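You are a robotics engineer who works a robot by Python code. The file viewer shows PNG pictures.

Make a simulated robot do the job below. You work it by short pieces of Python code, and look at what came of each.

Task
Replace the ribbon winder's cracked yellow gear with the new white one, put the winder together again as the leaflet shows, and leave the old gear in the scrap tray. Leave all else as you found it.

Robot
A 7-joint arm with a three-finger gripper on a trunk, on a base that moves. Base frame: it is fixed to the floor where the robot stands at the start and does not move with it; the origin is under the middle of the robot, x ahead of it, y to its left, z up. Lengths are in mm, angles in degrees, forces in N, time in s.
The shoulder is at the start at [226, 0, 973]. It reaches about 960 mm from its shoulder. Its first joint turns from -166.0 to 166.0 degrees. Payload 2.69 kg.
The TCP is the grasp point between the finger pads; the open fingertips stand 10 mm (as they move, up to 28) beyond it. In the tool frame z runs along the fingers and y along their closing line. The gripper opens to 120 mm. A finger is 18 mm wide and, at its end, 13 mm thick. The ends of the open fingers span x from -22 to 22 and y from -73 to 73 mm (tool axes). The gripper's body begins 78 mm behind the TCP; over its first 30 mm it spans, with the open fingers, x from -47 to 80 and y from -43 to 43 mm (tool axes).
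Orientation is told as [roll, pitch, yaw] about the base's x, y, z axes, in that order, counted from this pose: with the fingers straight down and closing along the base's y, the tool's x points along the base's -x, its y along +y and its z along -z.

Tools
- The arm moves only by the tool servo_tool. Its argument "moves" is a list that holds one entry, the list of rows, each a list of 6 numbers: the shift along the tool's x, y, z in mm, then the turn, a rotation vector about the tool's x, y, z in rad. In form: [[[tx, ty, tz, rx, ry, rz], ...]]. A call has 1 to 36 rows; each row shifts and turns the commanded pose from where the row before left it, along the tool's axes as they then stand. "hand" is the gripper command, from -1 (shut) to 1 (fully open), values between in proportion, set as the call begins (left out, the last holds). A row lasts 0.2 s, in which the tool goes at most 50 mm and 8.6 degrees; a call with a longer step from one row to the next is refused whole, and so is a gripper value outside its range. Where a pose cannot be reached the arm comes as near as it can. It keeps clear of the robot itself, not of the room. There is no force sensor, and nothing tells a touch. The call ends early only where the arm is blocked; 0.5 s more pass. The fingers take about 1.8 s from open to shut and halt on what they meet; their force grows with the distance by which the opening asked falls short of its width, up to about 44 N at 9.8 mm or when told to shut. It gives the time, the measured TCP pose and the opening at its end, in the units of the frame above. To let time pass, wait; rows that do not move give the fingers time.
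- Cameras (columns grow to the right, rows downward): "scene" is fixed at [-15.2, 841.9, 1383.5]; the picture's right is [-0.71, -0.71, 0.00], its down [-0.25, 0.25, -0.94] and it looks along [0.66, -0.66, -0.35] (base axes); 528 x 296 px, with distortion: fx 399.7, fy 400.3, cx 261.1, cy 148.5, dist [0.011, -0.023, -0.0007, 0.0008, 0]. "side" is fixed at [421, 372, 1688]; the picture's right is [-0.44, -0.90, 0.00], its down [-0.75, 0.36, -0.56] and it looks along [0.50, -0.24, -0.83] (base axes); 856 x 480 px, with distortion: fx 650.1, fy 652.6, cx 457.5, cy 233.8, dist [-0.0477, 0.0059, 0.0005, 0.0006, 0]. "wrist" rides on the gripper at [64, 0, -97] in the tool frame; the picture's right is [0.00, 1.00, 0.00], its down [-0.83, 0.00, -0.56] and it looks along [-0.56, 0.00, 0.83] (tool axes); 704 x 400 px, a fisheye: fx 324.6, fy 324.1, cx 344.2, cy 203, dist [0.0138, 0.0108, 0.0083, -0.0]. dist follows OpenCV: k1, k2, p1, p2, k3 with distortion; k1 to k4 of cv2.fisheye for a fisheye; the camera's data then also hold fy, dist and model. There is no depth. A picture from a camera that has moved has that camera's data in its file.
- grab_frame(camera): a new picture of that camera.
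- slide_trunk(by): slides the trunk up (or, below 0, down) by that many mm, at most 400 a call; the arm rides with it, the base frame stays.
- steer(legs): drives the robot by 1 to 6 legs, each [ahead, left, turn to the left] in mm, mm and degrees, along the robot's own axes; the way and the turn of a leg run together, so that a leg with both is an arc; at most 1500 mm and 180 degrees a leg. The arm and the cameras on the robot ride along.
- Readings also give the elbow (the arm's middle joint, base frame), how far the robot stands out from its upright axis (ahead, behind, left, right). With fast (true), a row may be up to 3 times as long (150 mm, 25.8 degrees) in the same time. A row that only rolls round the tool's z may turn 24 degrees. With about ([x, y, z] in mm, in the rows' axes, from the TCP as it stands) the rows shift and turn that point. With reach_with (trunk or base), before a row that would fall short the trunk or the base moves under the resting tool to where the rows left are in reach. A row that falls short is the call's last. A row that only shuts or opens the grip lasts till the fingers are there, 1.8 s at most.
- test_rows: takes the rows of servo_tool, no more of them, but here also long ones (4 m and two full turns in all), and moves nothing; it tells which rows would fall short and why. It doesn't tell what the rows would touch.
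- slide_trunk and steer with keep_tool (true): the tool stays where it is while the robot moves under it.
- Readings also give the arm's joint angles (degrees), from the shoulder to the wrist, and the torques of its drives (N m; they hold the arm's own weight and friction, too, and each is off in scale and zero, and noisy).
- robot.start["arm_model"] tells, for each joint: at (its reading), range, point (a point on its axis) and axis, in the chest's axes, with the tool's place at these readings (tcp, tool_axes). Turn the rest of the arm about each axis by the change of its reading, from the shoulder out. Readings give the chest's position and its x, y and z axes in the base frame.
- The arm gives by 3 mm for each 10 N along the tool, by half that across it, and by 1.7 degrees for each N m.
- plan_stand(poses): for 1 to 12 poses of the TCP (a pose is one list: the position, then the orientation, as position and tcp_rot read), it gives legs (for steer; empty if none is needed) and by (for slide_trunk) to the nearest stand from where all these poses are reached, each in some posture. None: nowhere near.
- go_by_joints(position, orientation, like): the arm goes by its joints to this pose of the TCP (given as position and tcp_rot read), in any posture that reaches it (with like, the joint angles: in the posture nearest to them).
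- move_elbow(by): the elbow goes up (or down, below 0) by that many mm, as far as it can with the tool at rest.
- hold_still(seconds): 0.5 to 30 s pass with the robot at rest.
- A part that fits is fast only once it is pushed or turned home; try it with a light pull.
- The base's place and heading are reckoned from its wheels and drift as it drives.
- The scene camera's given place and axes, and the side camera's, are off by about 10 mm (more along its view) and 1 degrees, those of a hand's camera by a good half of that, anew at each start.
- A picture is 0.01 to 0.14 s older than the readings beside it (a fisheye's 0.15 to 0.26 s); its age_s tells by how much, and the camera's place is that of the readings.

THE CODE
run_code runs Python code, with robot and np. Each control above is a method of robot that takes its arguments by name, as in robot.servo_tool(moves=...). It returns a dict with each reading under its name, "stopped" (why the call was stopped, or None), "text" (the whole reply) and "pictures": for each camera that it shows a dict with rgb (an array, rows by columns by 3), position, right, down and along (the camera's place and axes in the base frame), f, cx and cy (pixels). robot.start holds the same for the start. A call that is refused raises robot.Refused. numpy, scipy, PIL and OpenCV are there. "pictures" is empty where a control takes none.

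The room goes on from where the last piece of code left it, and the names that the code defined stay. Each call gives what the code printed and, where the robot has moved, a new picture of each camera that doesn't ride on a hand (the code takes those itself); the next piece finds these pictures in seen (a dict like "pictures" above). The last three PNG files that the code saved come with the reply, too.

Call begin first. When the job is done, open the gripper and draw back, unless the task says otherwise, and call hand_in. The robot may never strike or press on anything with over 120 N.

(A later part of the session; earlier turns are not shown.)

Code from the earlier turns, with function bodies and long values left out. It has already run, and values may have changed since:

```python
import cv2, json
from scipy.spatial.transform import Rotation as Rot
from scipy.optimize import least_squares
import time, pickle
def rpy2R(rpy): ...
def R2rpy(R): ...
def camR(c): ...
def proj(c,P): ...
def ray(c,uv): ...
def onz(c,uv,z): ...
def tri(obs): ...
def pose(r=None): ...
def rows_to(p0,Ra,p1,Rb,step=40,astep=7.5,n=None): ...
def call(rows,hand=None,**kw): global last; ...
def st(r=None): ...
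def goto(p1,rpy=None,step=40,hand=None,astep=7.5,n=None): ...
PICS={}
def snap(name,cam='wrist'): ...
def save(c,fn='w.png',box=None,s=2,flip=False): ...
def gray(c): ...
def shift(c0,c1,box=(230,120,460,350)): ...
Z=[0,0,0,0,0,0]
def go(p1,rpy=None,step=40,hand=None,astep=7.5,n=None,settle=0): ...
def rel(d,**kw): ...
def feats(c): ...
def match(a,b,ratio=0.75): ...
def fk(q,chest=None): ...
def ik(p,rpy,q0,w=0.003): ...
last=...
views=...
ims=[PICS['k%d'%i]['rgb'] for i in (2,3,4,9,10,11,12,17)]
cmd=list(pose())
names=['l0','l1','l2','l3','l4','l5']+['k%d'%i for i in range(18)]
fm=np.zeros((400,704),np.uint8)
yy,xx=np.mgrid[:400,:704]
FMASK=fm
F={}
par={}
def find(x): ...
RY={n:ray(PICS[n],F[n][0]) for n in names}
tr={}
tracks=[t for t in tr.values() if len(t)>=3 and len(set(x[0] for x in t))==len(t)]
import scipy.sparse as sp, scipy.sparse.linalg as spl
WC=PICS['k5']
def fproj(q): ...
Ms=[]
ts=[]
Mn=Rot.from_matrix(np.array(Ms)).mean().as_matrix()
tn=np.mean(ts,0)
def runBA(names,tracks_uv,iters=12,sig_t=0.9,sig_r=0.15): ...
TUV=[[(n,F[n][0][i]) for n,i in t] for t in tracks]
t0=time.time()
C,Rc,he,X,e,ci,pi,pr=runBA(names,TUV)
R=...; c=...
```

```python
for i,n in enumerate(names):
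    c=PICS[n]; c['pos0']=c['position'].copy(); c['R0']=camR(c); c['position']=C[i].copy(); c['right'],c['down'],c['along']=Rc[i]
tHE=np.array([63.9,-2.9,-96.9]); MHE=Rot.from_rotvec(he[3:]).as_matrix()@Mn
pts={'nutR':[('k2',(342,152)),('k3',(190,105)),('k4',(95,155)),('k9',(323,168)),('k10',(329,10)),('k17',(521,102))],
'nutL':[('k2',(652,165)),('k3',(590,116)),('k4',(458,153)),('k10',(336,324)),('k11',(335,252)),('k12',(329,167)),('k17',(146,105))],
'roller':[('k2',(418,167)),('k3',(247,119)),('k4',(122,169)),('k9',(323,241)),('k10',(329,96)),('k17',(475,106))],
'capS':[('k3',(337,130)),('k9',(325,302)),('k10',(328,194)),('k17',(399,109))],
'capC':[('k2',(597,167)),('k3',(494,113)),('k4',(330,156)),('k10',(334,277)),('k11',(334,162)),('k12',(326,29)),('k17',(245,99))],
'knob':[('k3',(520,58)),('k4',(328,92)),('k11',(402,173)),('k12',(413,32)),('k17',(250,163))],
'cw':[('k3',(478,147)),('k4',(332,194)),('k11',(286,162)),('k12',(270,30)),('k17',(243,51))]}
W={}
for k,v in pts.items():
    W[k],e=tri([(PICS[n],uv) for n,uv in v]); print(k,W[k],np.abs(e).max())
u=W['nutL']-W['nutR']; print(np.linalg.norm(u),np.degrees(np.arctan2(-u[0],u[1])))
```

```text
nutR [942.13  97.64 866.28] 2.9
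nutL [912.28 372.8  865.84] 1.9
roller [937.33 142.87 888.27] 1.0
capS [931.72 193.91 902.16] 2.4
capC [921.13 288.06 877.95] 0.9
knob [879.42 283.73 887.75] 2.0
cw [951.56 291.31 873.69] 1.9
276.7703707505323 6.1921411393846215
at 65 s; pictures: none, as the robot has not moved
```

```python
YAW=6.2
O=np.array([942.13,97.64,0]); ea=np.array([-np.sin(np.radians(YAW)),np.cos(np.radians(YAW)),0]); eb=np.array([ea[1],-ea[0],0]); ez=np.array([0,0,1.])
def wf(a,b,z): return O+np.multiply.outer(a,ea)+np.multiply.outer(b,eb)+np.multiply.outer(z,ez)
def fw(P): P=np.array(P,float)-O; return np.stack([P@ea,P@eb,P@ez],-1)
for k in W: print(k,fw(W[k]))
def sample(c,P):
    uv=proj(c,P.reshape(-1,3)).reshape(P.shape[:-1]+(2,)).astype(np.float32)
    return cv2.remap(c['rgb'],uv[...,0],uv[...,1],cv2.INTER_CUBIC)
def topview(c,z,a0,a1,b0,b1,s=4,grid=10,gain=1.0):
    # picture: right = -a (like seen from the robot), up = +b
    A,B=np.meshgrid(np.arange(a1,a0,-1/s),np.arange(b1,b0,-1/s))
    im=sample(c,wf(A,B,np.full_like(A,z))); im=np.clip(im*gain,0,255).astype(np.uint8)
    if grid:
        for a in np.arange(np.ceil(a0/grid)*grid,a1,grid):
            x=int(round((a1-a)*s)); cv2.line(im,(x,0),(x,8),(0,255,255),1); cv2.putText(im,'%d'%a,(x-10,20),0,0.35,(0,255,255),1)
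            for b in np.arange(np.ceil(b0/grid)*grid,b1,grid): cv2.circle(im,(x,int(round((b1-b)*s))),1,(0,255,255),-1)
        for b in np.arange(np.ceil(b0/grid)*grid,b1,grid):
            y=int(round((b1-b)*s)); cv2.putText(im,'%d'%b,(2,y+4),0,0.35,(0,255,255),1)
    return im
def sideview(c,b,a0,a1,z0,z1,s=4,grid=10,gain=1.0):
    A,Zz=np.meshgrid(np.arange(a1,a0,-1/s),np.arange(z1,z0,-1/s))
    im=sample(c,wf(A,np.full_like(A,b),Zz)); im=np.clip(im*gain,0,255).astype(np.uint8)
    for a in np.arange(np.ceil(a0/grid)*grid,a1,grid):
        x=int(round((a1-a)*s)); cv2.putText(im,'%d'%a,(x-10,20),0,0.35,(0,255,255),1)
        for z in np.arange(np.ceil(z0/grid)*grid,z1,grid): cv2.circle(im,(x,int(round((z1-z)*s))),1,(0,255,255),-1)
    for z in np.arange(np.ceil(z0/grid)*grid,z1,grid): cv2.putText(im,'%d'%z,(2,int(round((z1-z)*s))+4),0,0.35,(0,255,255),1)
    return im
save(np.vstack([topview(PICS[n],856,-30,310,-55,55) for n in ('k3','k17')]),'a.png',s=1)
def snap(name,cam='wrist'):
    r=robot.grab_frame(camera=cam); c=dict(r['pictures'][cam])
    c['tcp']=np.array(last['position'],float); c['rpy']=np.array(last['tcp_rot'],float); c['w']=last['width']; c['cmd']=(cmd[0].copy(),cmd[1].copy())
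    if cam=='wrist':
        R1=rpy2R(c['rpy']); R2=Rot.from_matrix(camR(c).T@Mn).as_matrix(); p2=c['position']-R2@tn
        R=Rot.from_matrix([R1,R2]).mean().as_matrix(); p=(c['tcp']+p2)/2
        setpose(c,p,R); c['prior']=(p,R)
    PICS[name]=c; return c
def setpose(c,p,R):
    c['position']=p+R@tHE; c['right'],c['down'],c['along']=MHE@R.T
def toolpose(c):
    R=camR(c).T@MHE; return c['position']-R@tHE,R
# low views of the winder from the front
for i,a in enumerate((70,200)):
    go(wf(a,-45,925),[0,-35,YAW],settle=2); st(); snap('s%d'%i)
save(np.vstack([PICS['s0']['rgb'][::-1,::-1],PICS['s1']['rgb'][::-1,::-1]]),'b.png',s=2)
```

```text
nutR [  0.     0.   866.28]
nutL [276.77   0.04 865.84]
roller [ 45.48   0.12 888.27]
capS [ 96.83   0.04 902.16]
capC [191.57  -0.31 877.95]
knob [191.77 -42.24 887.75]
cw [191.52  30.29 873.69]
t 67.8 p [889.2, 161.1, 924.4] rot [-0.1, -35.2, 6.3] w 120.1 q [-77.4, 99.1, 65.4, 136.8, 98.3, 86.4, 112.1]
t 69.1 p [874.6, 290.7, 926.9] rot [-0.3, -35.1, 6.4] w 120.1 q [-94.7, 91.3, 64.1, 132.0, 95.9, 83.0, 135.5]
at 69 s; pictures: scene, side, a.png, b.png
```

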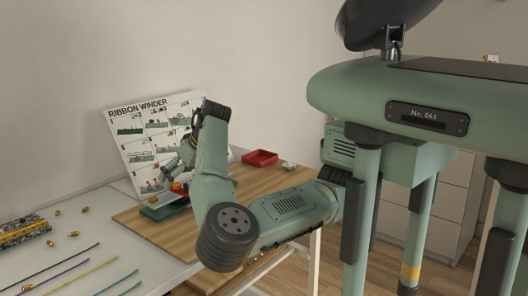

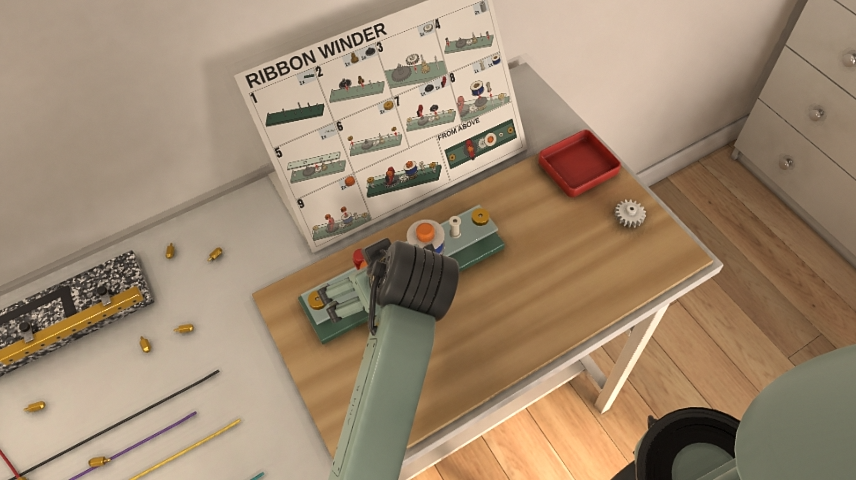

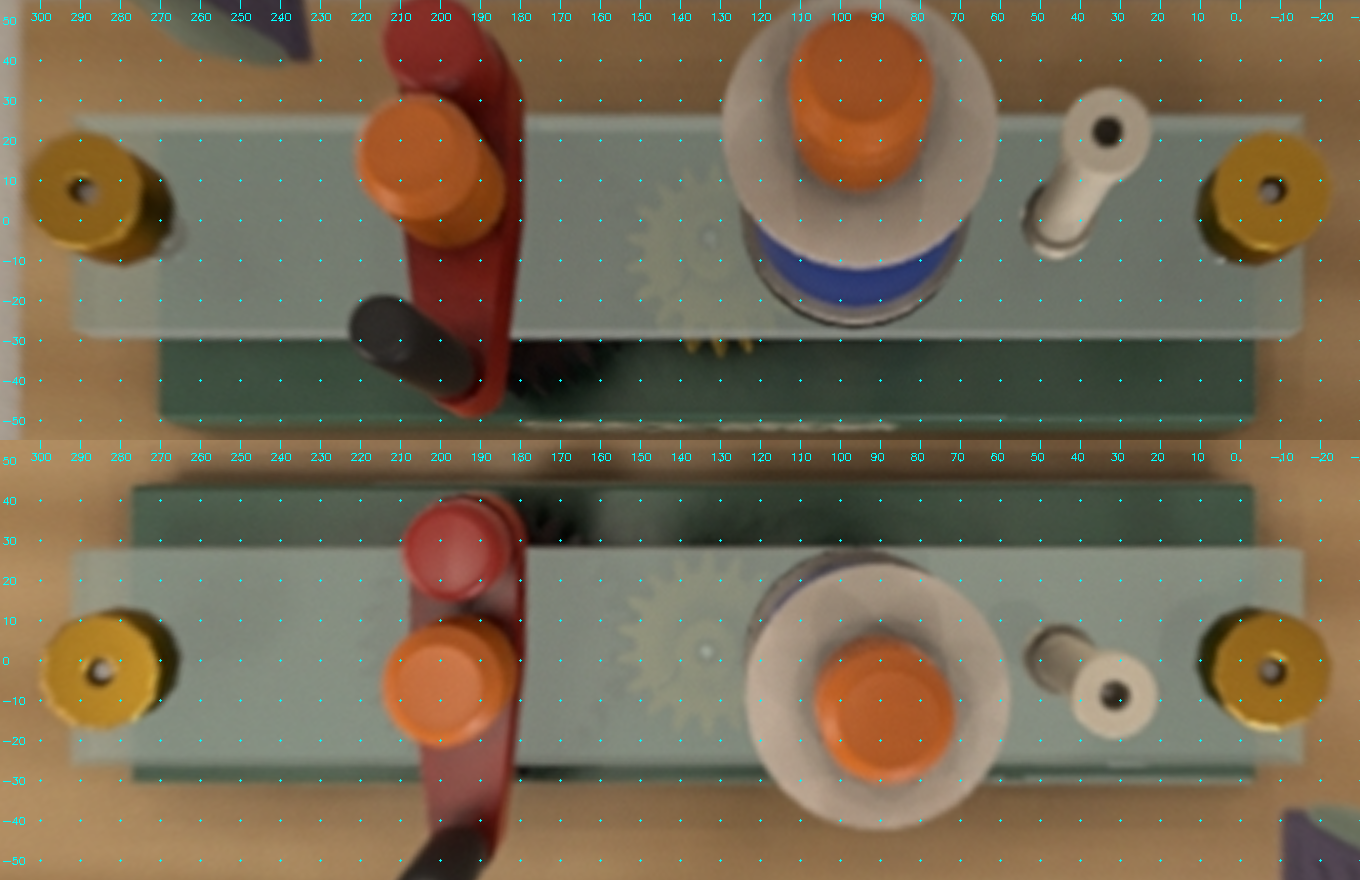

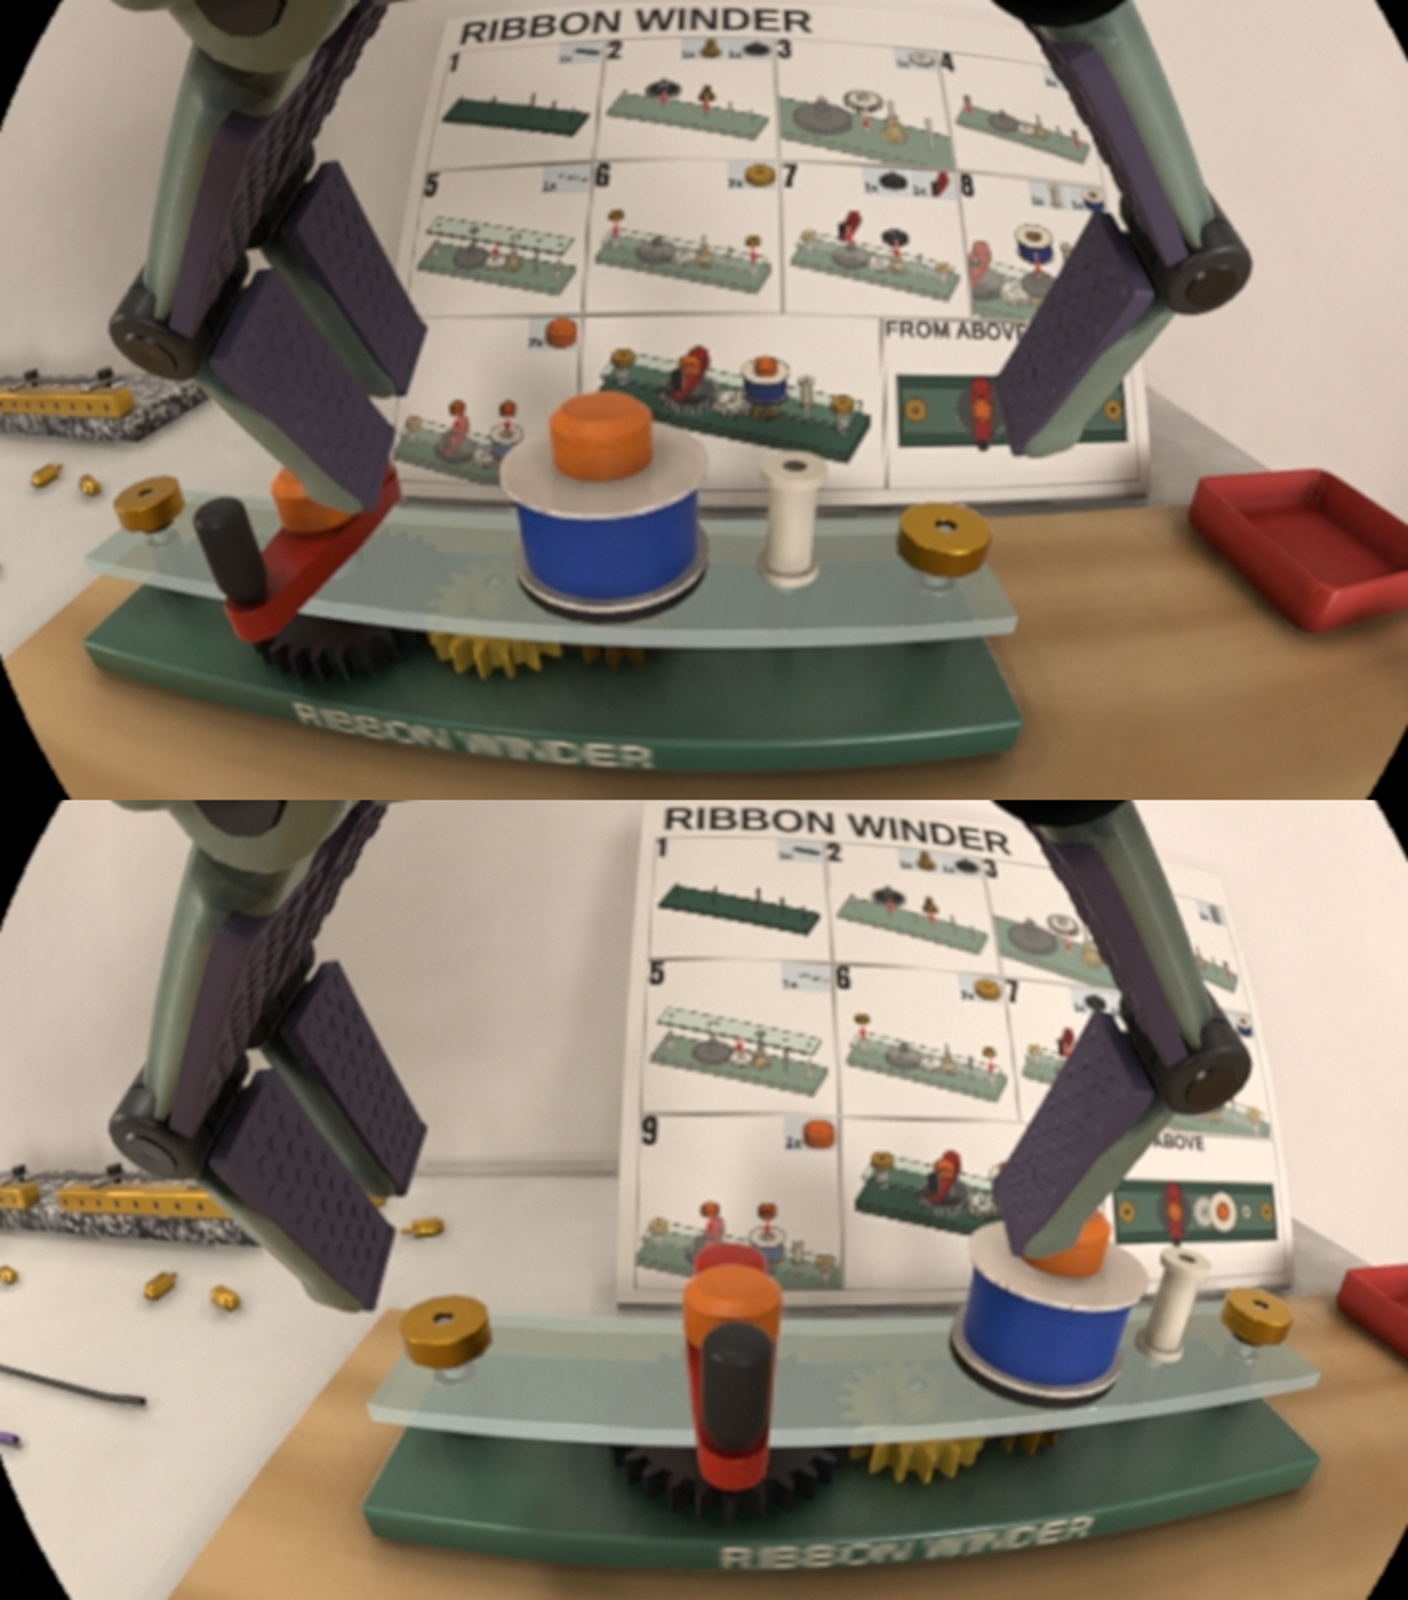

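```python
good=np.array([np.max(e_)<1.0 for e_ in np.split(np.linalg.norm(fproj(np.einsum('nij,nj->ni',Rc[ci],X[pi]-C[ci]))-np.array([uv for t in TUV for n,uv in t]),axis=1),np.cumsum([len(t) for t in TUV])[:-1])])
Xw=fw(X); onw=(Xw[:,0]>-30)&(Xw[:,0]<305)&(np.abs(Xw[:,1])<70)
keep=good&~onw
MAPX=np.array([X[j] for j,t in enumerate(tracks) if keep[j] for _ in t]); MAPD=np.array([F[n][1][i] for j,t in enumerate(tracks) if keep[j] for n,i in t])
print(keep.sum(),len(MAPX))
def locate(c,verbose=True,extra=None):
    p0,R0_=c['prior']; setpose(c,p0,R0_)
    uv,d=feats(c); pp=proj(c,MAPX); vis=np.where((pp[:,0]>0)&(pp[:,0]<704)&(pp[:,1]>0)&(pp[:,1]<400))[0]
    D2=(d**2).sum(1)[:,None]+(MAPD[vis]**2).sum(1)[None]-2*d@MAPD[vis].T
    D2[np.linalg.norm(uv[:,None]-pp[vis][None],axis=2)>9]=1e9
    j=D2.argmin(1); ok=D2[np.arange(len(j)),j]<220**2
    U=uv[ok]; P=MAPX[vis[j[ok]]]
    def f(x,sc):
        setpose(c,p0+x[:3],Rot.from_rotvec(np.radians(x[3:])).as_matrix()@R0_)
        r=(proj(c,P)-U); e=np.linalg.norm(r,axis=1)+1e-9
        r=r*(np.sqrt(np.log1p((e/sc)**2))*sc/e)[:,None]/0.4
        return np.r_[r.ravel(),x[:3]/0.7,x[3:]/0.1]
    x=np.zeros(6)
    for sc in (2,0.5): s=least_squares(f,x,args=(sc,),x_scale=[1,1,1,.2,.2,.2]); x=s.x
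    f(x,1); e=np.linalg.norm(proj(c,P)-U,axis=1); sd=np.sqrt(np.diag(np.linalg.inv(s.jac.T@s.jac)))
    c['loc']=toolpose(c)
    if verbose: print('locate n',(e<1).sum(),'/',len(e),'d',x,'sd',sd[:3])
    return c['loc']
for n in ('s0','s1'): locate(PICS[n])
save(np.vstack([sideview(PICS['s0'],0,-30,140,825,915,s=8,grid=5),sideview(PICS['s1'],0,135,305,825,915,s=8,grid=5)]),'a.png',s=1)
```

```text
1168 6275
locate n 293 / 328 d [ 0.99  0.73  0.88  0.08 -0.    0.07] sd [0.1  0.18 0.19]
locate n 171 / 194 d [ 0.94  0.94  0.06 -0.05  0.    0.04] sd [0.19 0.19 0.25]
at 69 s; pictures: a.png
```

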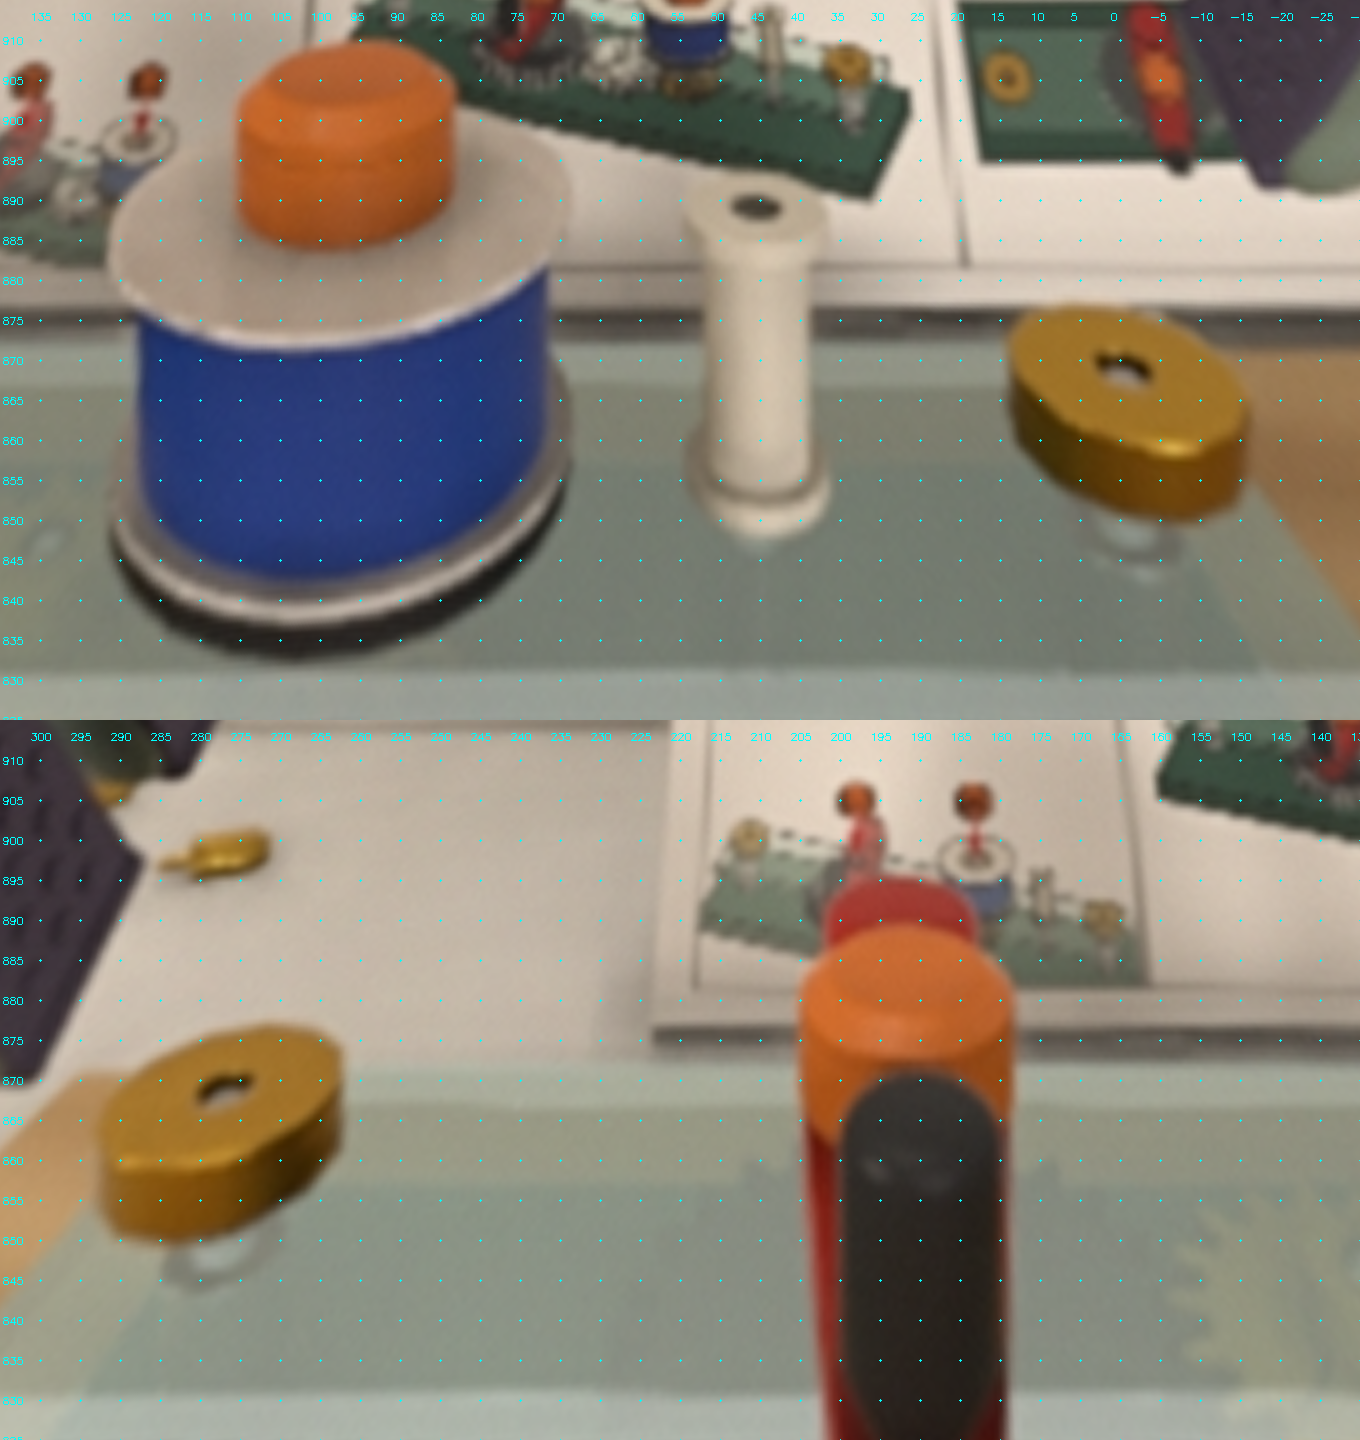

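```python
from scipy.ndimage import map_coordinates, gaussian_filter1d
def edge_search(c,uv,nrm,rng=3.0,mask=None):
    t=np.arange(-rng-1.5,rng+1.51,0.25); P=uv[:,None]+t[None,:,None]*nrm[:,None]
    im=c['rgb'].astype(np.float32)
    prof=np.stack([map_coordinates(im[...,k],[P[...,1],P[...,0]],order=1,mode='nearest') for k in range(3)],-1)
    g=np.linalg.norm(gaussian_filter1d(prof,2.0,axis=1,order=1),axis=2)*4
    g2=g.copy(); g2[:,np.abs(t)>rng]=0
    j=np.clip(g2.argmax(1),1,len(t)-2); i=np.arange(len(j)); a,b,d=g[i,j-1],g[i,j],g[i,j+1]
    off=t[j]+0.25*np.clip(0.5*(a-d)/(a-2*b+d-1e-9),-1,1)
    ok=(b>=a)&(b>=d)&(b>4)&(uv[:,0]>4)&(uv[:,0]<699)&(uv[:,1]>4)&(uv[:,1]<395)
    if mask is not None: ok&=mask[np.clip(uv[:,1].astype(int),0,399),np.clip(uv[:,0].astype(int),0,703)]==0
    return uv+off[:,None]*nrm,ok,b
def circ_pts(x,th): return wf(x[0]+x[3]*np.cos(th),x[1]+x[3]*np.sin(th),np.full_like(th,x[2]))
def arc(c,x,side,n=48):
    cw=fw(c['position']); t0=np.arctan2(cw[1]-x[1],cw[0]-x[0])
    if side=='all': return np.linspace(0,2*np.pi,n,endpoint=False)
    if side=='near': return t0+np.linspace(-1.1,1.1,n//2)
    if side=='far': return t0+np.pi+np.linspace(-1.6,1.6,n//2)
def fitcirc(views,x0,side='all',free=(0,1,2,3),rngs=(4,2.5,1.5),verbose=True):
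    x=np.array(x0,float); free=list(free)
    for rng in rngs:
        obs=[]
        for c in views:
            th=arc(c,x,side); uv=proj(c,circ_pts(x,th)); tg=proj(c,circ_pts(x,th+0.01))-uv; nr=np.c_[tg[:,1],-tg[:,0]]; nr/=np.linalg.norm(nr,axis=1)[:,None]
            e,ok,_=edge_search(c,uv,nr,rng,FMASK if c['w']>115 else None)
            if ok.sum(): obs.append((c,th[ok],e[ok],nr[ok]))
        def f(y):
            z=x.copy(); z[free]=y
            return np.concatenate([((proj(c,circ_pts(z,th))-e)*nr).sum(1) for c,th,e,nr in obs])
        s=least_squares(f,x[free],loss='cauchy',f_scale=0.4); x[free]=s.x
    if verbose: print(x,'n',len(s.fun),'med',round(np.median(np.abs(s.fun)),2))
    return x
V=[PICS[n] for n in ['k2','k3','k4','k5','k6','k7','k8','k9','k10','k11','k12','k13','k14','k15','k16','k17','s0','s1']]
for n,x,side in [('spool top',(96.8,0,887,27),'far'),('spool top near',(96.8,0,886,27),'near'),('nutR top',(0,0,868,13),'far'),('nutL top',(276.8,0,868,13),'far'),('roller top',(45.5,0,888.5,8.5),'far'),('roller hole',(45.5,0,888.5,3),'all'),('capS top',(96.8,0,901,13),'far'),('capC top',(191.6,0,879,13),'far')]:
    print(n,end=' '); fitcirc(V,x,side)
for n,x in [('nutR bot',(0,0,859,13)),('nutL bot',(276.8,0,859,13)),('capS bot',(96.8,0,891,13.3)),('capC bot',(191.6,0,868,13.3)),('platter bot',(96.8,0,854,27)),('roller bot',(45.5,0,853,8.5))]:
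    print(n,end=' '); fitcirc(V,x,'near',free=(2,))
def fitline(views,p0,p1,dirs,rngs=(4,2.5,1.5)):
    p0=np.array(p0,float); p1=np.array(p1,float); dirs=np.array(dirs,float); x=np.zeros(len(dirs)); t=np.linspace(0,1,40)
    def pts(x,t): Q=p0+np.outer(t,p1-p0)+x@dirs; return wf(Q[:,0],Q[:,1],Q[:,2])
    for rng in rngs:
        obs=[]
        for c in views:
            uv=proj(c,pts(x,t)); tg=proj(c,pts(x,t+0.001))-uv; nr=np.c_[tg[:,1],-tg[:,0]]; nr/=np.linalg.norm(nr,axis=1)[:,None]
            e,ok,_=edge_search(c,uv,nr,rng,FMASK if c['w']>115 else None)
            if ok.sum(): obs.append((c,t[ok],e[ok],nr[ok]))
        s=least_squares(lambda x:np.concatenate([((proj(c,pts(x,tt))-e)*nr).sum(1) for c,tt,e,nr in obs]),x,loss='cauchy',f_scale=0.4); x=s.x
    print(p0+x@dirs,p1+x@dirs,len(s.fun),round(np.median(np.abs(s.fun)),2))
def P2(n,u,v,flip=False,s=1,oy=0):
    u=u/s; v=(v-oy)/s
    return (PICS[n],(703.5-u,399.5-v) if flip else (u,v))
for nm,o in [('plate front right top',[P2('s0',1016,617,1,2),P2('s1',1319,1372,1,2,800),P2('k2',318,106),P2('k9',284,136)]),
 ('base front right top',[P2('s0',1021,718,1,2),P2('s1',1319,1462,1,2,800),P2('k2',315,76)]),
 ('base front left top',[P2('s0',85,645,1,2),P2('s1',363,1503,1,2,800),P2('k4',476,83)]),
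 ('base front left bot',[P2('s0',93,664,1,2),P2('s1',373,1536,1,2,800)]),
 ('board far left',[P2('k4',503,215),P2('k12',234,214),P2('k11',253,269),P2('k10',266,321)]),
 ('white gear hole',[P2('k2',61,39),P2('l0',1275,766,1,2)])]:
    p,e=tri(o); print(nm,fw(p),np.abs(e).max())
save(PICS['k0'],'a.png')
```

```text
spool top [ 96.3    0.24 890.35  27.99] n 332 med 0.19
spool top near [ 96.33   0.12 889.07  28.13] n 399 med 0.21
nutR top [ -0.5    0.49 868.42  13.35] n 267 med 0.25
nutL top [276.84   0.98 868.4   12.95] n 410 med 0.21
roller top [ 45.53   0.03 889.17   8.9 ] n 340 med 0.22
roller hole [ 45.49   0.1  888.95   3.08] n 720 med 0.21
capS top [ 96.54   0.14 902.62  13.3 ] n 320 med 0.18
capC top [191.22   0.21 880.52  13.46] n 396 med 0.27
nutR bot [  0.     0.   859.89  13.  ] n 253 med 0.25
nutL bot [276.8    0.   859.24  13.  ] n 409 med 0.32
capS bot [ 96.8    0.   891.02  13.3 ] n 386 med 0.38
capC bot [191.6    0.   868.52  13.3 ] n 407 med 0.3
platter bot [ 96.8    0.   856.09  27.  ] n 276 med 0.85
roller bot [ 45.5    0.   854.62   8.5 ] n 318 med 0.62
plate front right top [-22.76  -6.32 846.12] 49.3
base front right top [-20.08 -41.08 826.32] 2.2
base front left top [298.99 -39.44 824.61] 2.1
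base front left bot [296.79 -43.1  816.58] 0.6
board far left [363.39  98.03 802.53] 2.6
white gear hole [-238.75 -100.03  829.09] 0.2
at 69 s; pictures: a.png
```

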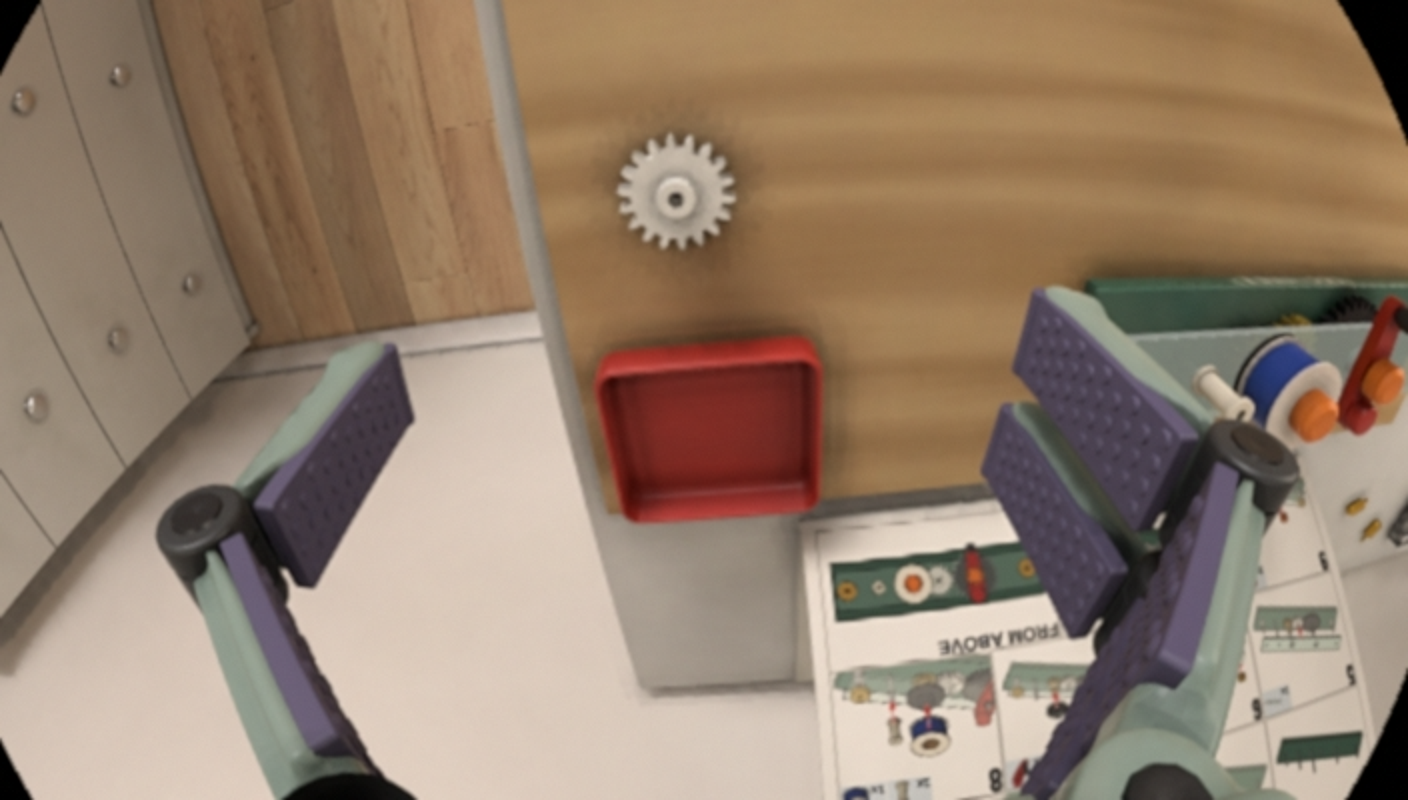

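```python
go(wf(150,-80,990),[0,0,YAW]); go(wf(60,-130,930),[0,0,YAW+90],settle=1); st()
for h in (0.2,-0.1,-0.4,-0.6,-0.75,-1):
    call([Z],hand=h); call([Z]); c=snap('g%.2f'%h); print(h,last['width'],last['time_s'])
save(np.vstack([np.hstack([PICS['g%.2f'%h]['rgb'][100:400,170:530] for h in hs]) for hs in ((0.2,-0.1),(-0.4,-0.6),(-0.75,-1))]),'a.png',s=2)
call([Z],hand=0.2)
Vf=[c for c in V if fw(c['position'])[1]>-20]; Vb=[c for c in V if fw(c['position'])[1]<20]
print('plate front top',end=' '); fitline(Vf,(-5,-28,853),(60,-28,853),[(0,1,0),(0,0,1)])
print('plate front top',end=' '); fitline(Vf,(220,-28,853),(285,-28,853),[(0,1,0),(0,0,1)])
print('plate back top',end=' '); fitline(Vb,(-5,28,853),(60,28,853),[(0,1,0),(0,0,1)])
print('plate back top',end=' '); fitline(Vb,(220,28,853),(285,28,853),[(0,1,0),(0,0,1)])
print('base front top',end=' '); fitline(Vf,(0,-42,826),(280,-42,826),[(0,1,0),(0,0,1)])
print('base front bot',end=' '); fitline([c for c in V if fw(c['position'])[1]<-70],(0,-42,814),(280,-42,814),[(0,0,1)])
```

```text
t 73.3 p [804.6, 142.6, 930.9] rot [0.0, -0.3, 96.7] w 120.1 q [-74.7, 112.3, 67.6, 124.4, 59.2, 94.7, 27.9]
0.2 72.0 74.6
-0.1 54.0 75.9
-0.4 35.9 77.0
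-0.6 24.0 77.9
-0.75 15.0 78.8
-1 0.0 79.9
plate front top [ -5.   -26.94 854.21] [ 60.   -26.94 854.21] 174 0.16
plate front top [220.   -26.76 854.04] [285.   -26.76 854.04] 320 0.19
plate back top [ -5.    27.36 854.89] [ 60.    27.36 854.89] 424 0.18
plate back top [220.    27.64 854.3 ] [285.    27.64 854.3 ] 607 0.14
base front top [  0.   -40.85 827.5 ] [280.   -40.85 827.5 ] 228 0.61
base front bot [  0.   -42.   814.55] [280.   -42.   814.55] 242 0.33
at 81 s; pictures: scene, side, a.png
```

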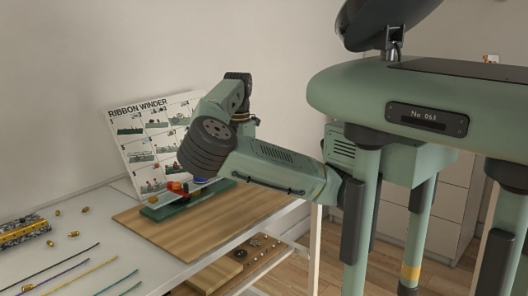

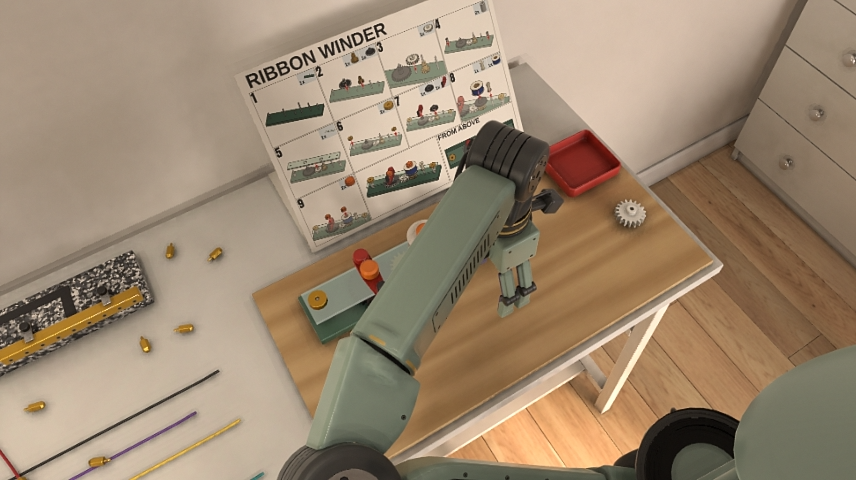

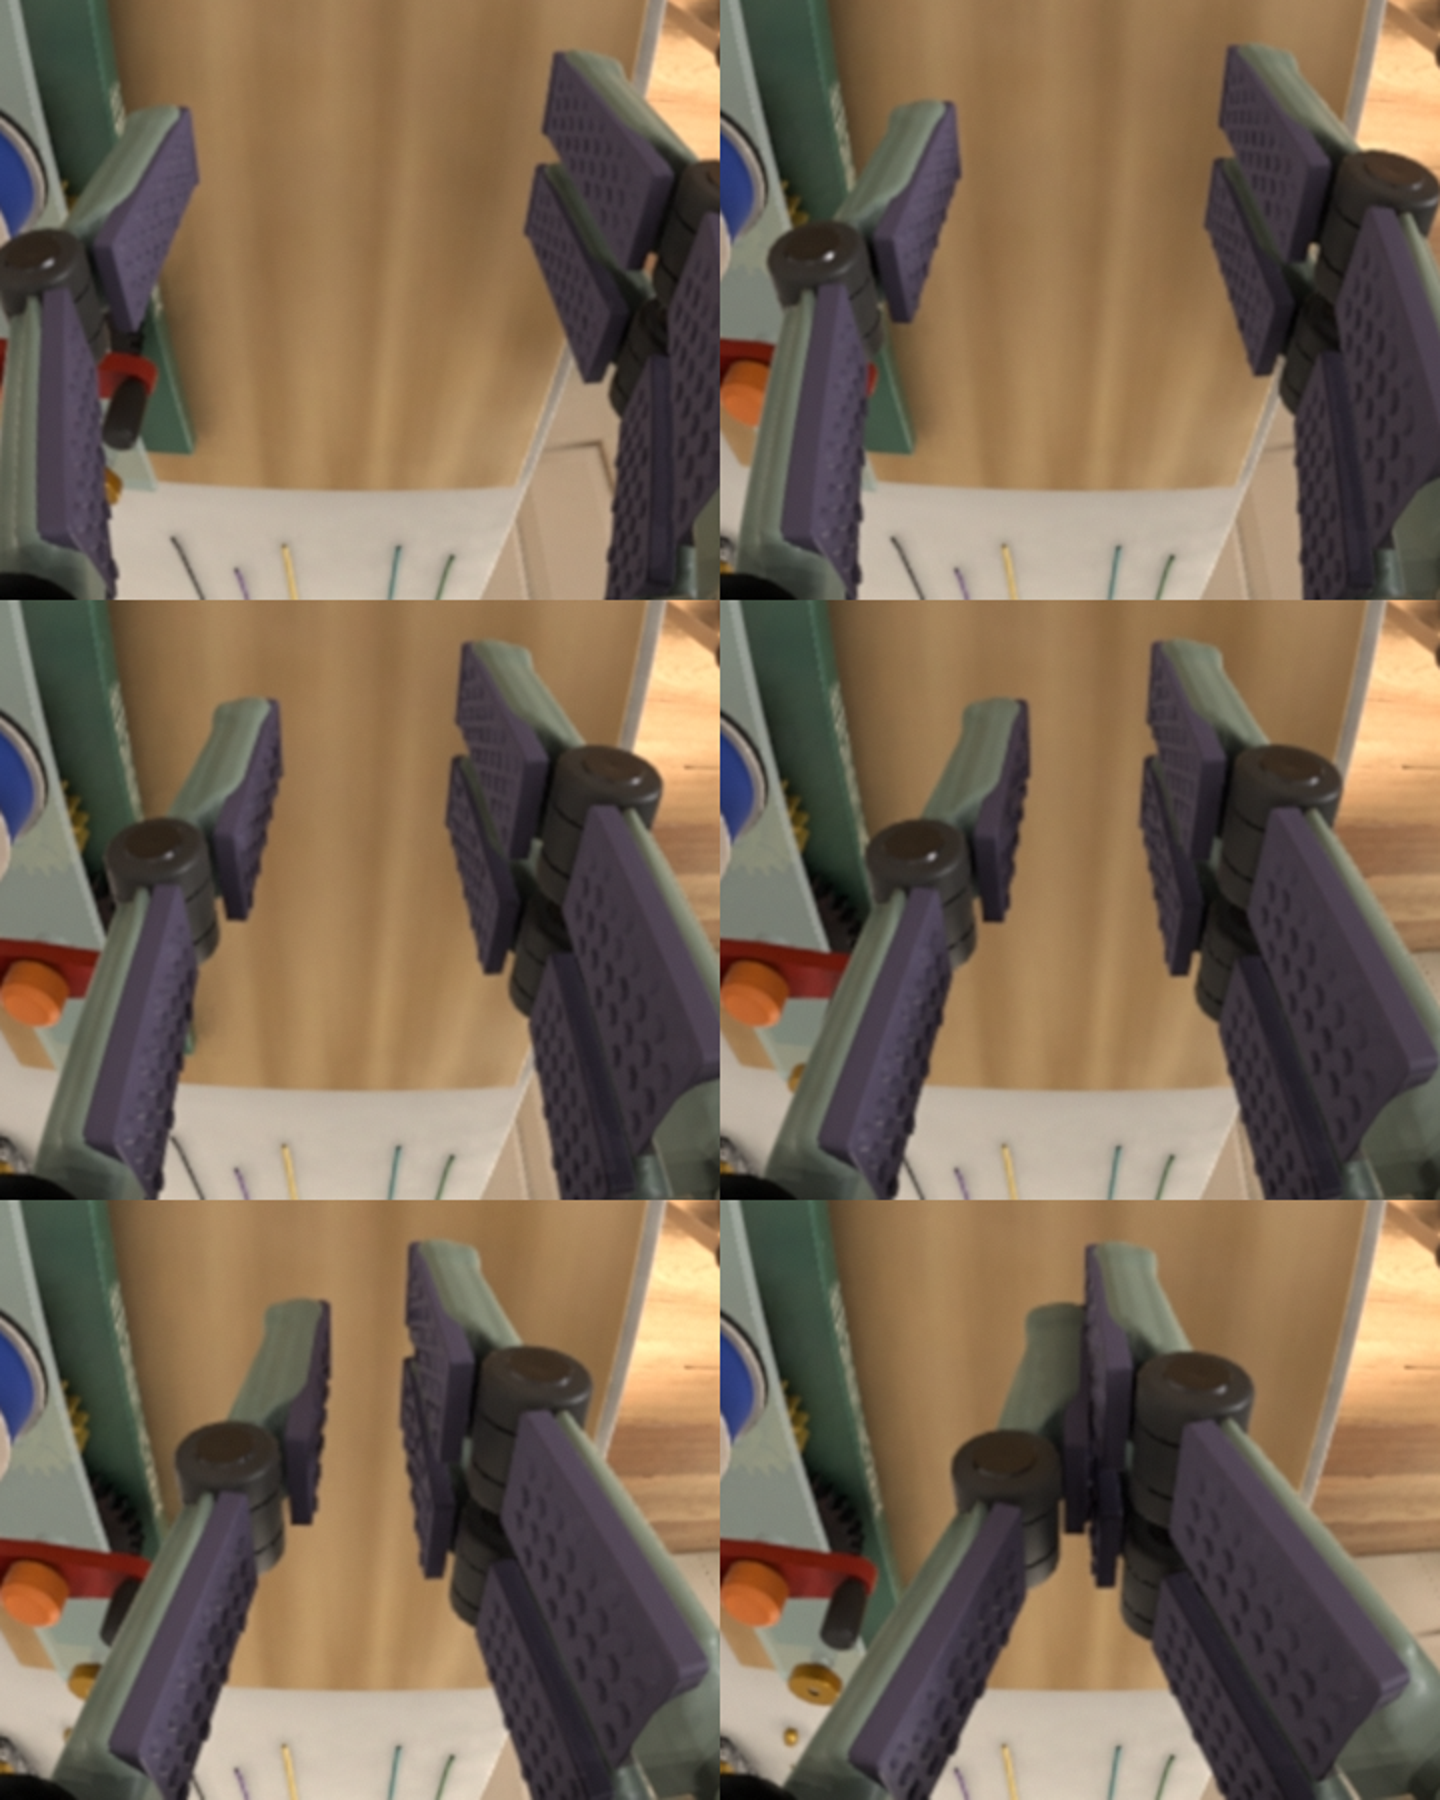

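```python
TC=dict(PICS['k5']); setpose(TC,np.zeros(3),np.eye(3))
def ony(uv,y):
    d=ray(TC,uv)[0]; return TC['position']+d*(y-TC['position'][1])/d[1]
def onx(uv,x):
    d=ray(TC,uv)[0]; return TC['position']+d*(x-TC['position'][0])/d[0]
fl=lambda u,v:(703.5-(u-0.5)/2+0.25-0.25,399.5-(v-0.5)/2-0.25)
for uv,y,x in [((1013,455),-60,9),((995,383),-60,-9),((375,508),60,22),((395,428),60,4),((408,393),60,-4),((427,328),60,-22)]:
    uv=(703-(uv[0]-0.5)/2,399-(uv[1]-0.5)/2); print(120,ony(uv,y),onx(uv,x))
cr=lambda u,v,i,j:((u-720*j-0.5)/2+170,(v-600*i-0.5)/2+100)
for w,i,j,L in [(72,0,0,[((190,108),-1,9),((199,181),-1,-9),((554,53),1,22),((542,131),1,4),((537,167),1,-4),((524,231),1,-22)]),
 (54,0,1,[((955,101),-1,9),((961,172),-1,-9),((1229,45),1,22),((1220,122),1,4),((1214,159),1,-4),((1204,224),1,-22)]),
 (36,1,0,[((278,700),-1,9),((283,770),-1,-9),((462,643),1,22),((456,720),1,4),((452,757),1,-4),((446,824),1,-22)]),
 (24,1,1,[((1028,700),-1,9),((1152,642),1,22),((1147,720),1,4),((1145,758),1,-4),((1140,824),1,-22)]),
 (15,2,0,[((329,1301),-1,9),((409,1243),1,22)])]:
    for uv,s,x in L: print(w,ony(cr(*uv,i,j),s*w/2),onx(cr(*uv,i,j),x))
```

```text
120 [  9.37 -60.     5.52] [  9.   -60.39   6.22]
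120 [ -7.25 -60.     5.32] [ -9.   -61.41   7.84]
120 [21.75 60.    5.52] [22.   59.63  4.92]
120 [ 4.7  60.    5.03] [ 4.   60.75  6.25]
120 [-4.27 60.    6.06] [-4.   59.75  5.66]
120 [-20.89  60.     5.42] [-22.    60.82   6.76]
72 [  8.99 -36.    20.97] [  9.   -35.99  20.95]
72 [ -8.25 -36.    20.56] [ -9.   -36.34  21.78]
72 [22.45 36.   19.12] [22.   36.42 20.38]
72 [ 5.32 36.   19.15] [ 4.   36.88 21.77]
72 [-2.85 36.   18.44] [-4.   36.67 20.43]
72 [-20.11  36.    19.31] [-22.    36.87  21.92]
54 [  9.27 -27.    23.47] [  9.   -27.12  24.07]
54 [ -7.39 -27.    22.93] [ -9.   -27.54  25.63]
54 [23.35 27.   19.94] [22.   27.99 23.82]
54 [ 6.79 27.   19.79] [ 4.   28.46 25.49]
54 [-2.41 27.   20.75] [-4.   27.71 23.56]
54 [-19.75  27.    21.49] [-22.    27.8   24.68]
36 [  9.74 -18.    22.74] [  9.   -18.21  24.38]
36 [ -7.89 -18.    24.66] [ -9.   -18.23  26.54]
36 [22.96 18.   21.13] [22.   18.49 23.91]
36 [ 6.69 18.   20.45] [ 4.   18.98 25.96]
36 [-2.26 18.   21.05] [-4.   18.55 24.15]
36 [-18.74  18.    20.  ] [-22.    18.82  24.61]
24 [  9.19 -12.    23.92] [  9.   -12.03  24.34]
24 [23.47 12.   19.73] [22.   12.54 23.97]
24 [ 6.91 12.   19.76] [ 4.   12.76 25.7 ]
24 [-1.25 12.   18.68] [-4.   12.63 23.55]
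24 [-17.78  12.    18.59] [-22.    12.77  24.56]
15 [11.49 -7.5  18.37] [ 9.   -7.72 23.86]
15 [23.73  7.5  18.11] [22.    7.95 23.05]
at 81 s; pictures: none, as the robot has not moved
```

```python
from scipy.ndimage import gaussian_filter
def patch(c,z,a0,a1,b0,b1):
    A,B=np.meshgrid(np.arange(a0,a1,0.7),np.arange(b0,b1,0.7)); g=sample(c,wf(A,B,np.full_like(A,z))).astype(float).mean(2)
    g=gaussian_filter(g,1.5)-gaussian_filter(g,10); return (g-g.mean())/g.std()
for na,nb,box in [('k2','k9',(-100,-30,-70,40)),('k1','k9',(-100,-30,-70,40)),('k17','k10',(20,100,-125,-65)),('k17','k11',(130,220,-130,-75)),('k17','k4',(130,220,-110,-70))]:
    zs=np.arange(804,824,0.5); s=[(patch(PICS[na],z,*box)*patch(PICS[nb],z,*box)).mean() for z in zs]; print(na,nb,zs[np.argmax(s)],round(max(s),2))
call([Z],hand=-0.5)
go(wf(60,-130,852),settle=2)
for z in (852,848,846,844,842):
    go(wf(60,-130,z),settle=1); c=snap('t'); p,R=locate(c,False); print(z,'read',fw(c['prior'][0]),'vis',fw(p),last['joint torques'])
```

```text
k2 k9 812.5 0.92
k1 k9 810.5 0.96
k17 k10 809.5 0.96
k17 k11 820.5 0.28
k17 k4 823.5 -0.06
852 read [  59.17 -132.24  852.25] vis [  59.15 -132.36  852.14] [-0.85, 13.76, -6.04, -1.08, -0.1, -0.12, -0.21]
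848 read [  59.38 -131.58  847.52] vis [  59.41 -131.51  848.03] [-1.04, 14.33, -6.0, -1.39, -0.17, -0.04, -0.08]
846 read [  58.69 -130.49  846.76] vis [  59.33 -130.94  847.05] [-1.15, 13.25, -5.61, -0.87, -0.09, -0.21, -0.14]
844 read [  59.85 -131.22  844.31] vis [  59.95 -131.18  844.9 ] [-0.86, 13.32, -5.93, -0.51, -0.08, -0.22, -0.18]
842 read [  59.54 -131.33  842.62] vis [  59.59 -131.3   842.96] [-0.92, 13.74, -6.02, -1.06, -0.02, -0.26, -0.12]
at 86 s; pictures: scene, side
```

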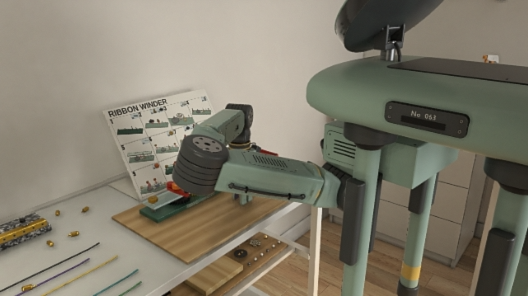

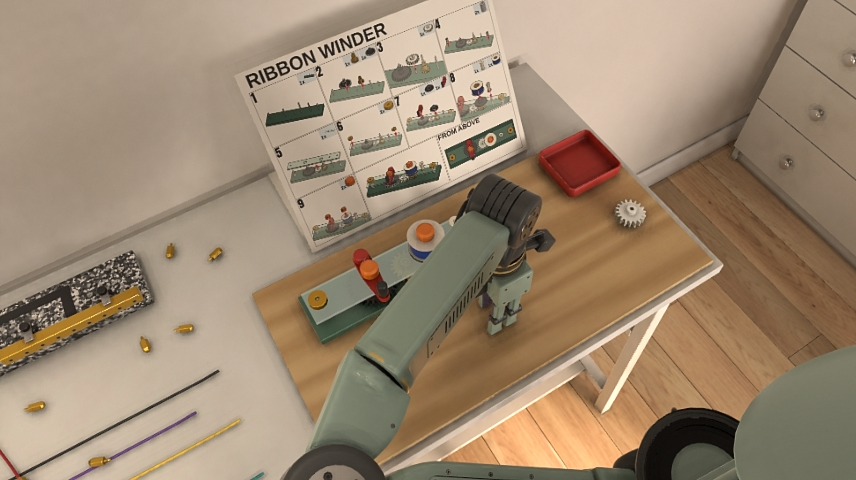

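```python
for z in np.arange(840,829,-1.5):
    go(wf(60,-130,z),settle=1); c=snap('t'); p,R=locate(c,False); print(z,'read',fw(c['prior'][0]),'vis',fw(p),R2rpy(R),last['joint torques'],last['width'])
    if p[2]-z>3: break
save(c,'a.png')
go(wf(60,-130,930))
```

```text
840.0 read [  60.12 -131.65  840.62] vis [  59.95 -131.42  841.09] [-0.17 -0.09 96.2 ] [-0.98, 13.43, -6.16, -0.79, -0.08, -0.23, -0.09] 30.5
838.5 read [  59.46 -131.55  839.28] vis [  59.57 -131.63  839.31] [-0.11 -0.06 96.21] [-1.29, 13.16, -5.64, -0.87, -0.12, -0.14, -0.14] 30.5
837.0 read [  60.07 -131.03  837.43] vis [  60.07 -131.03  837.43] [-0.12 -0.07 96.22] [-1.73, 13.44, -5.74, -0.67, -0.06, -0.26, -0.07] 30.5
835.5 read [  60.08 -131.06  837.31] vis [  59.83 -130.85  837.35] [-0.1  -0.05 96.18] [-1.14, 12.97, -5.4, -0.64, -0.18, -0.06, -0.01] 30.5
!! off by [-1.11 -0.15  3.9 ] 0.1 None
834.0 read [  60.11 -131.05  837.25] vis [  60.11 -131.05  837.25] [-0.08 -0.03 96.22] [-0.5, 12.63, -4.21, -0.58, -0.17, -0.18, -0.13] 30.5
at 90 s; pictures: scene, side, a.png
```

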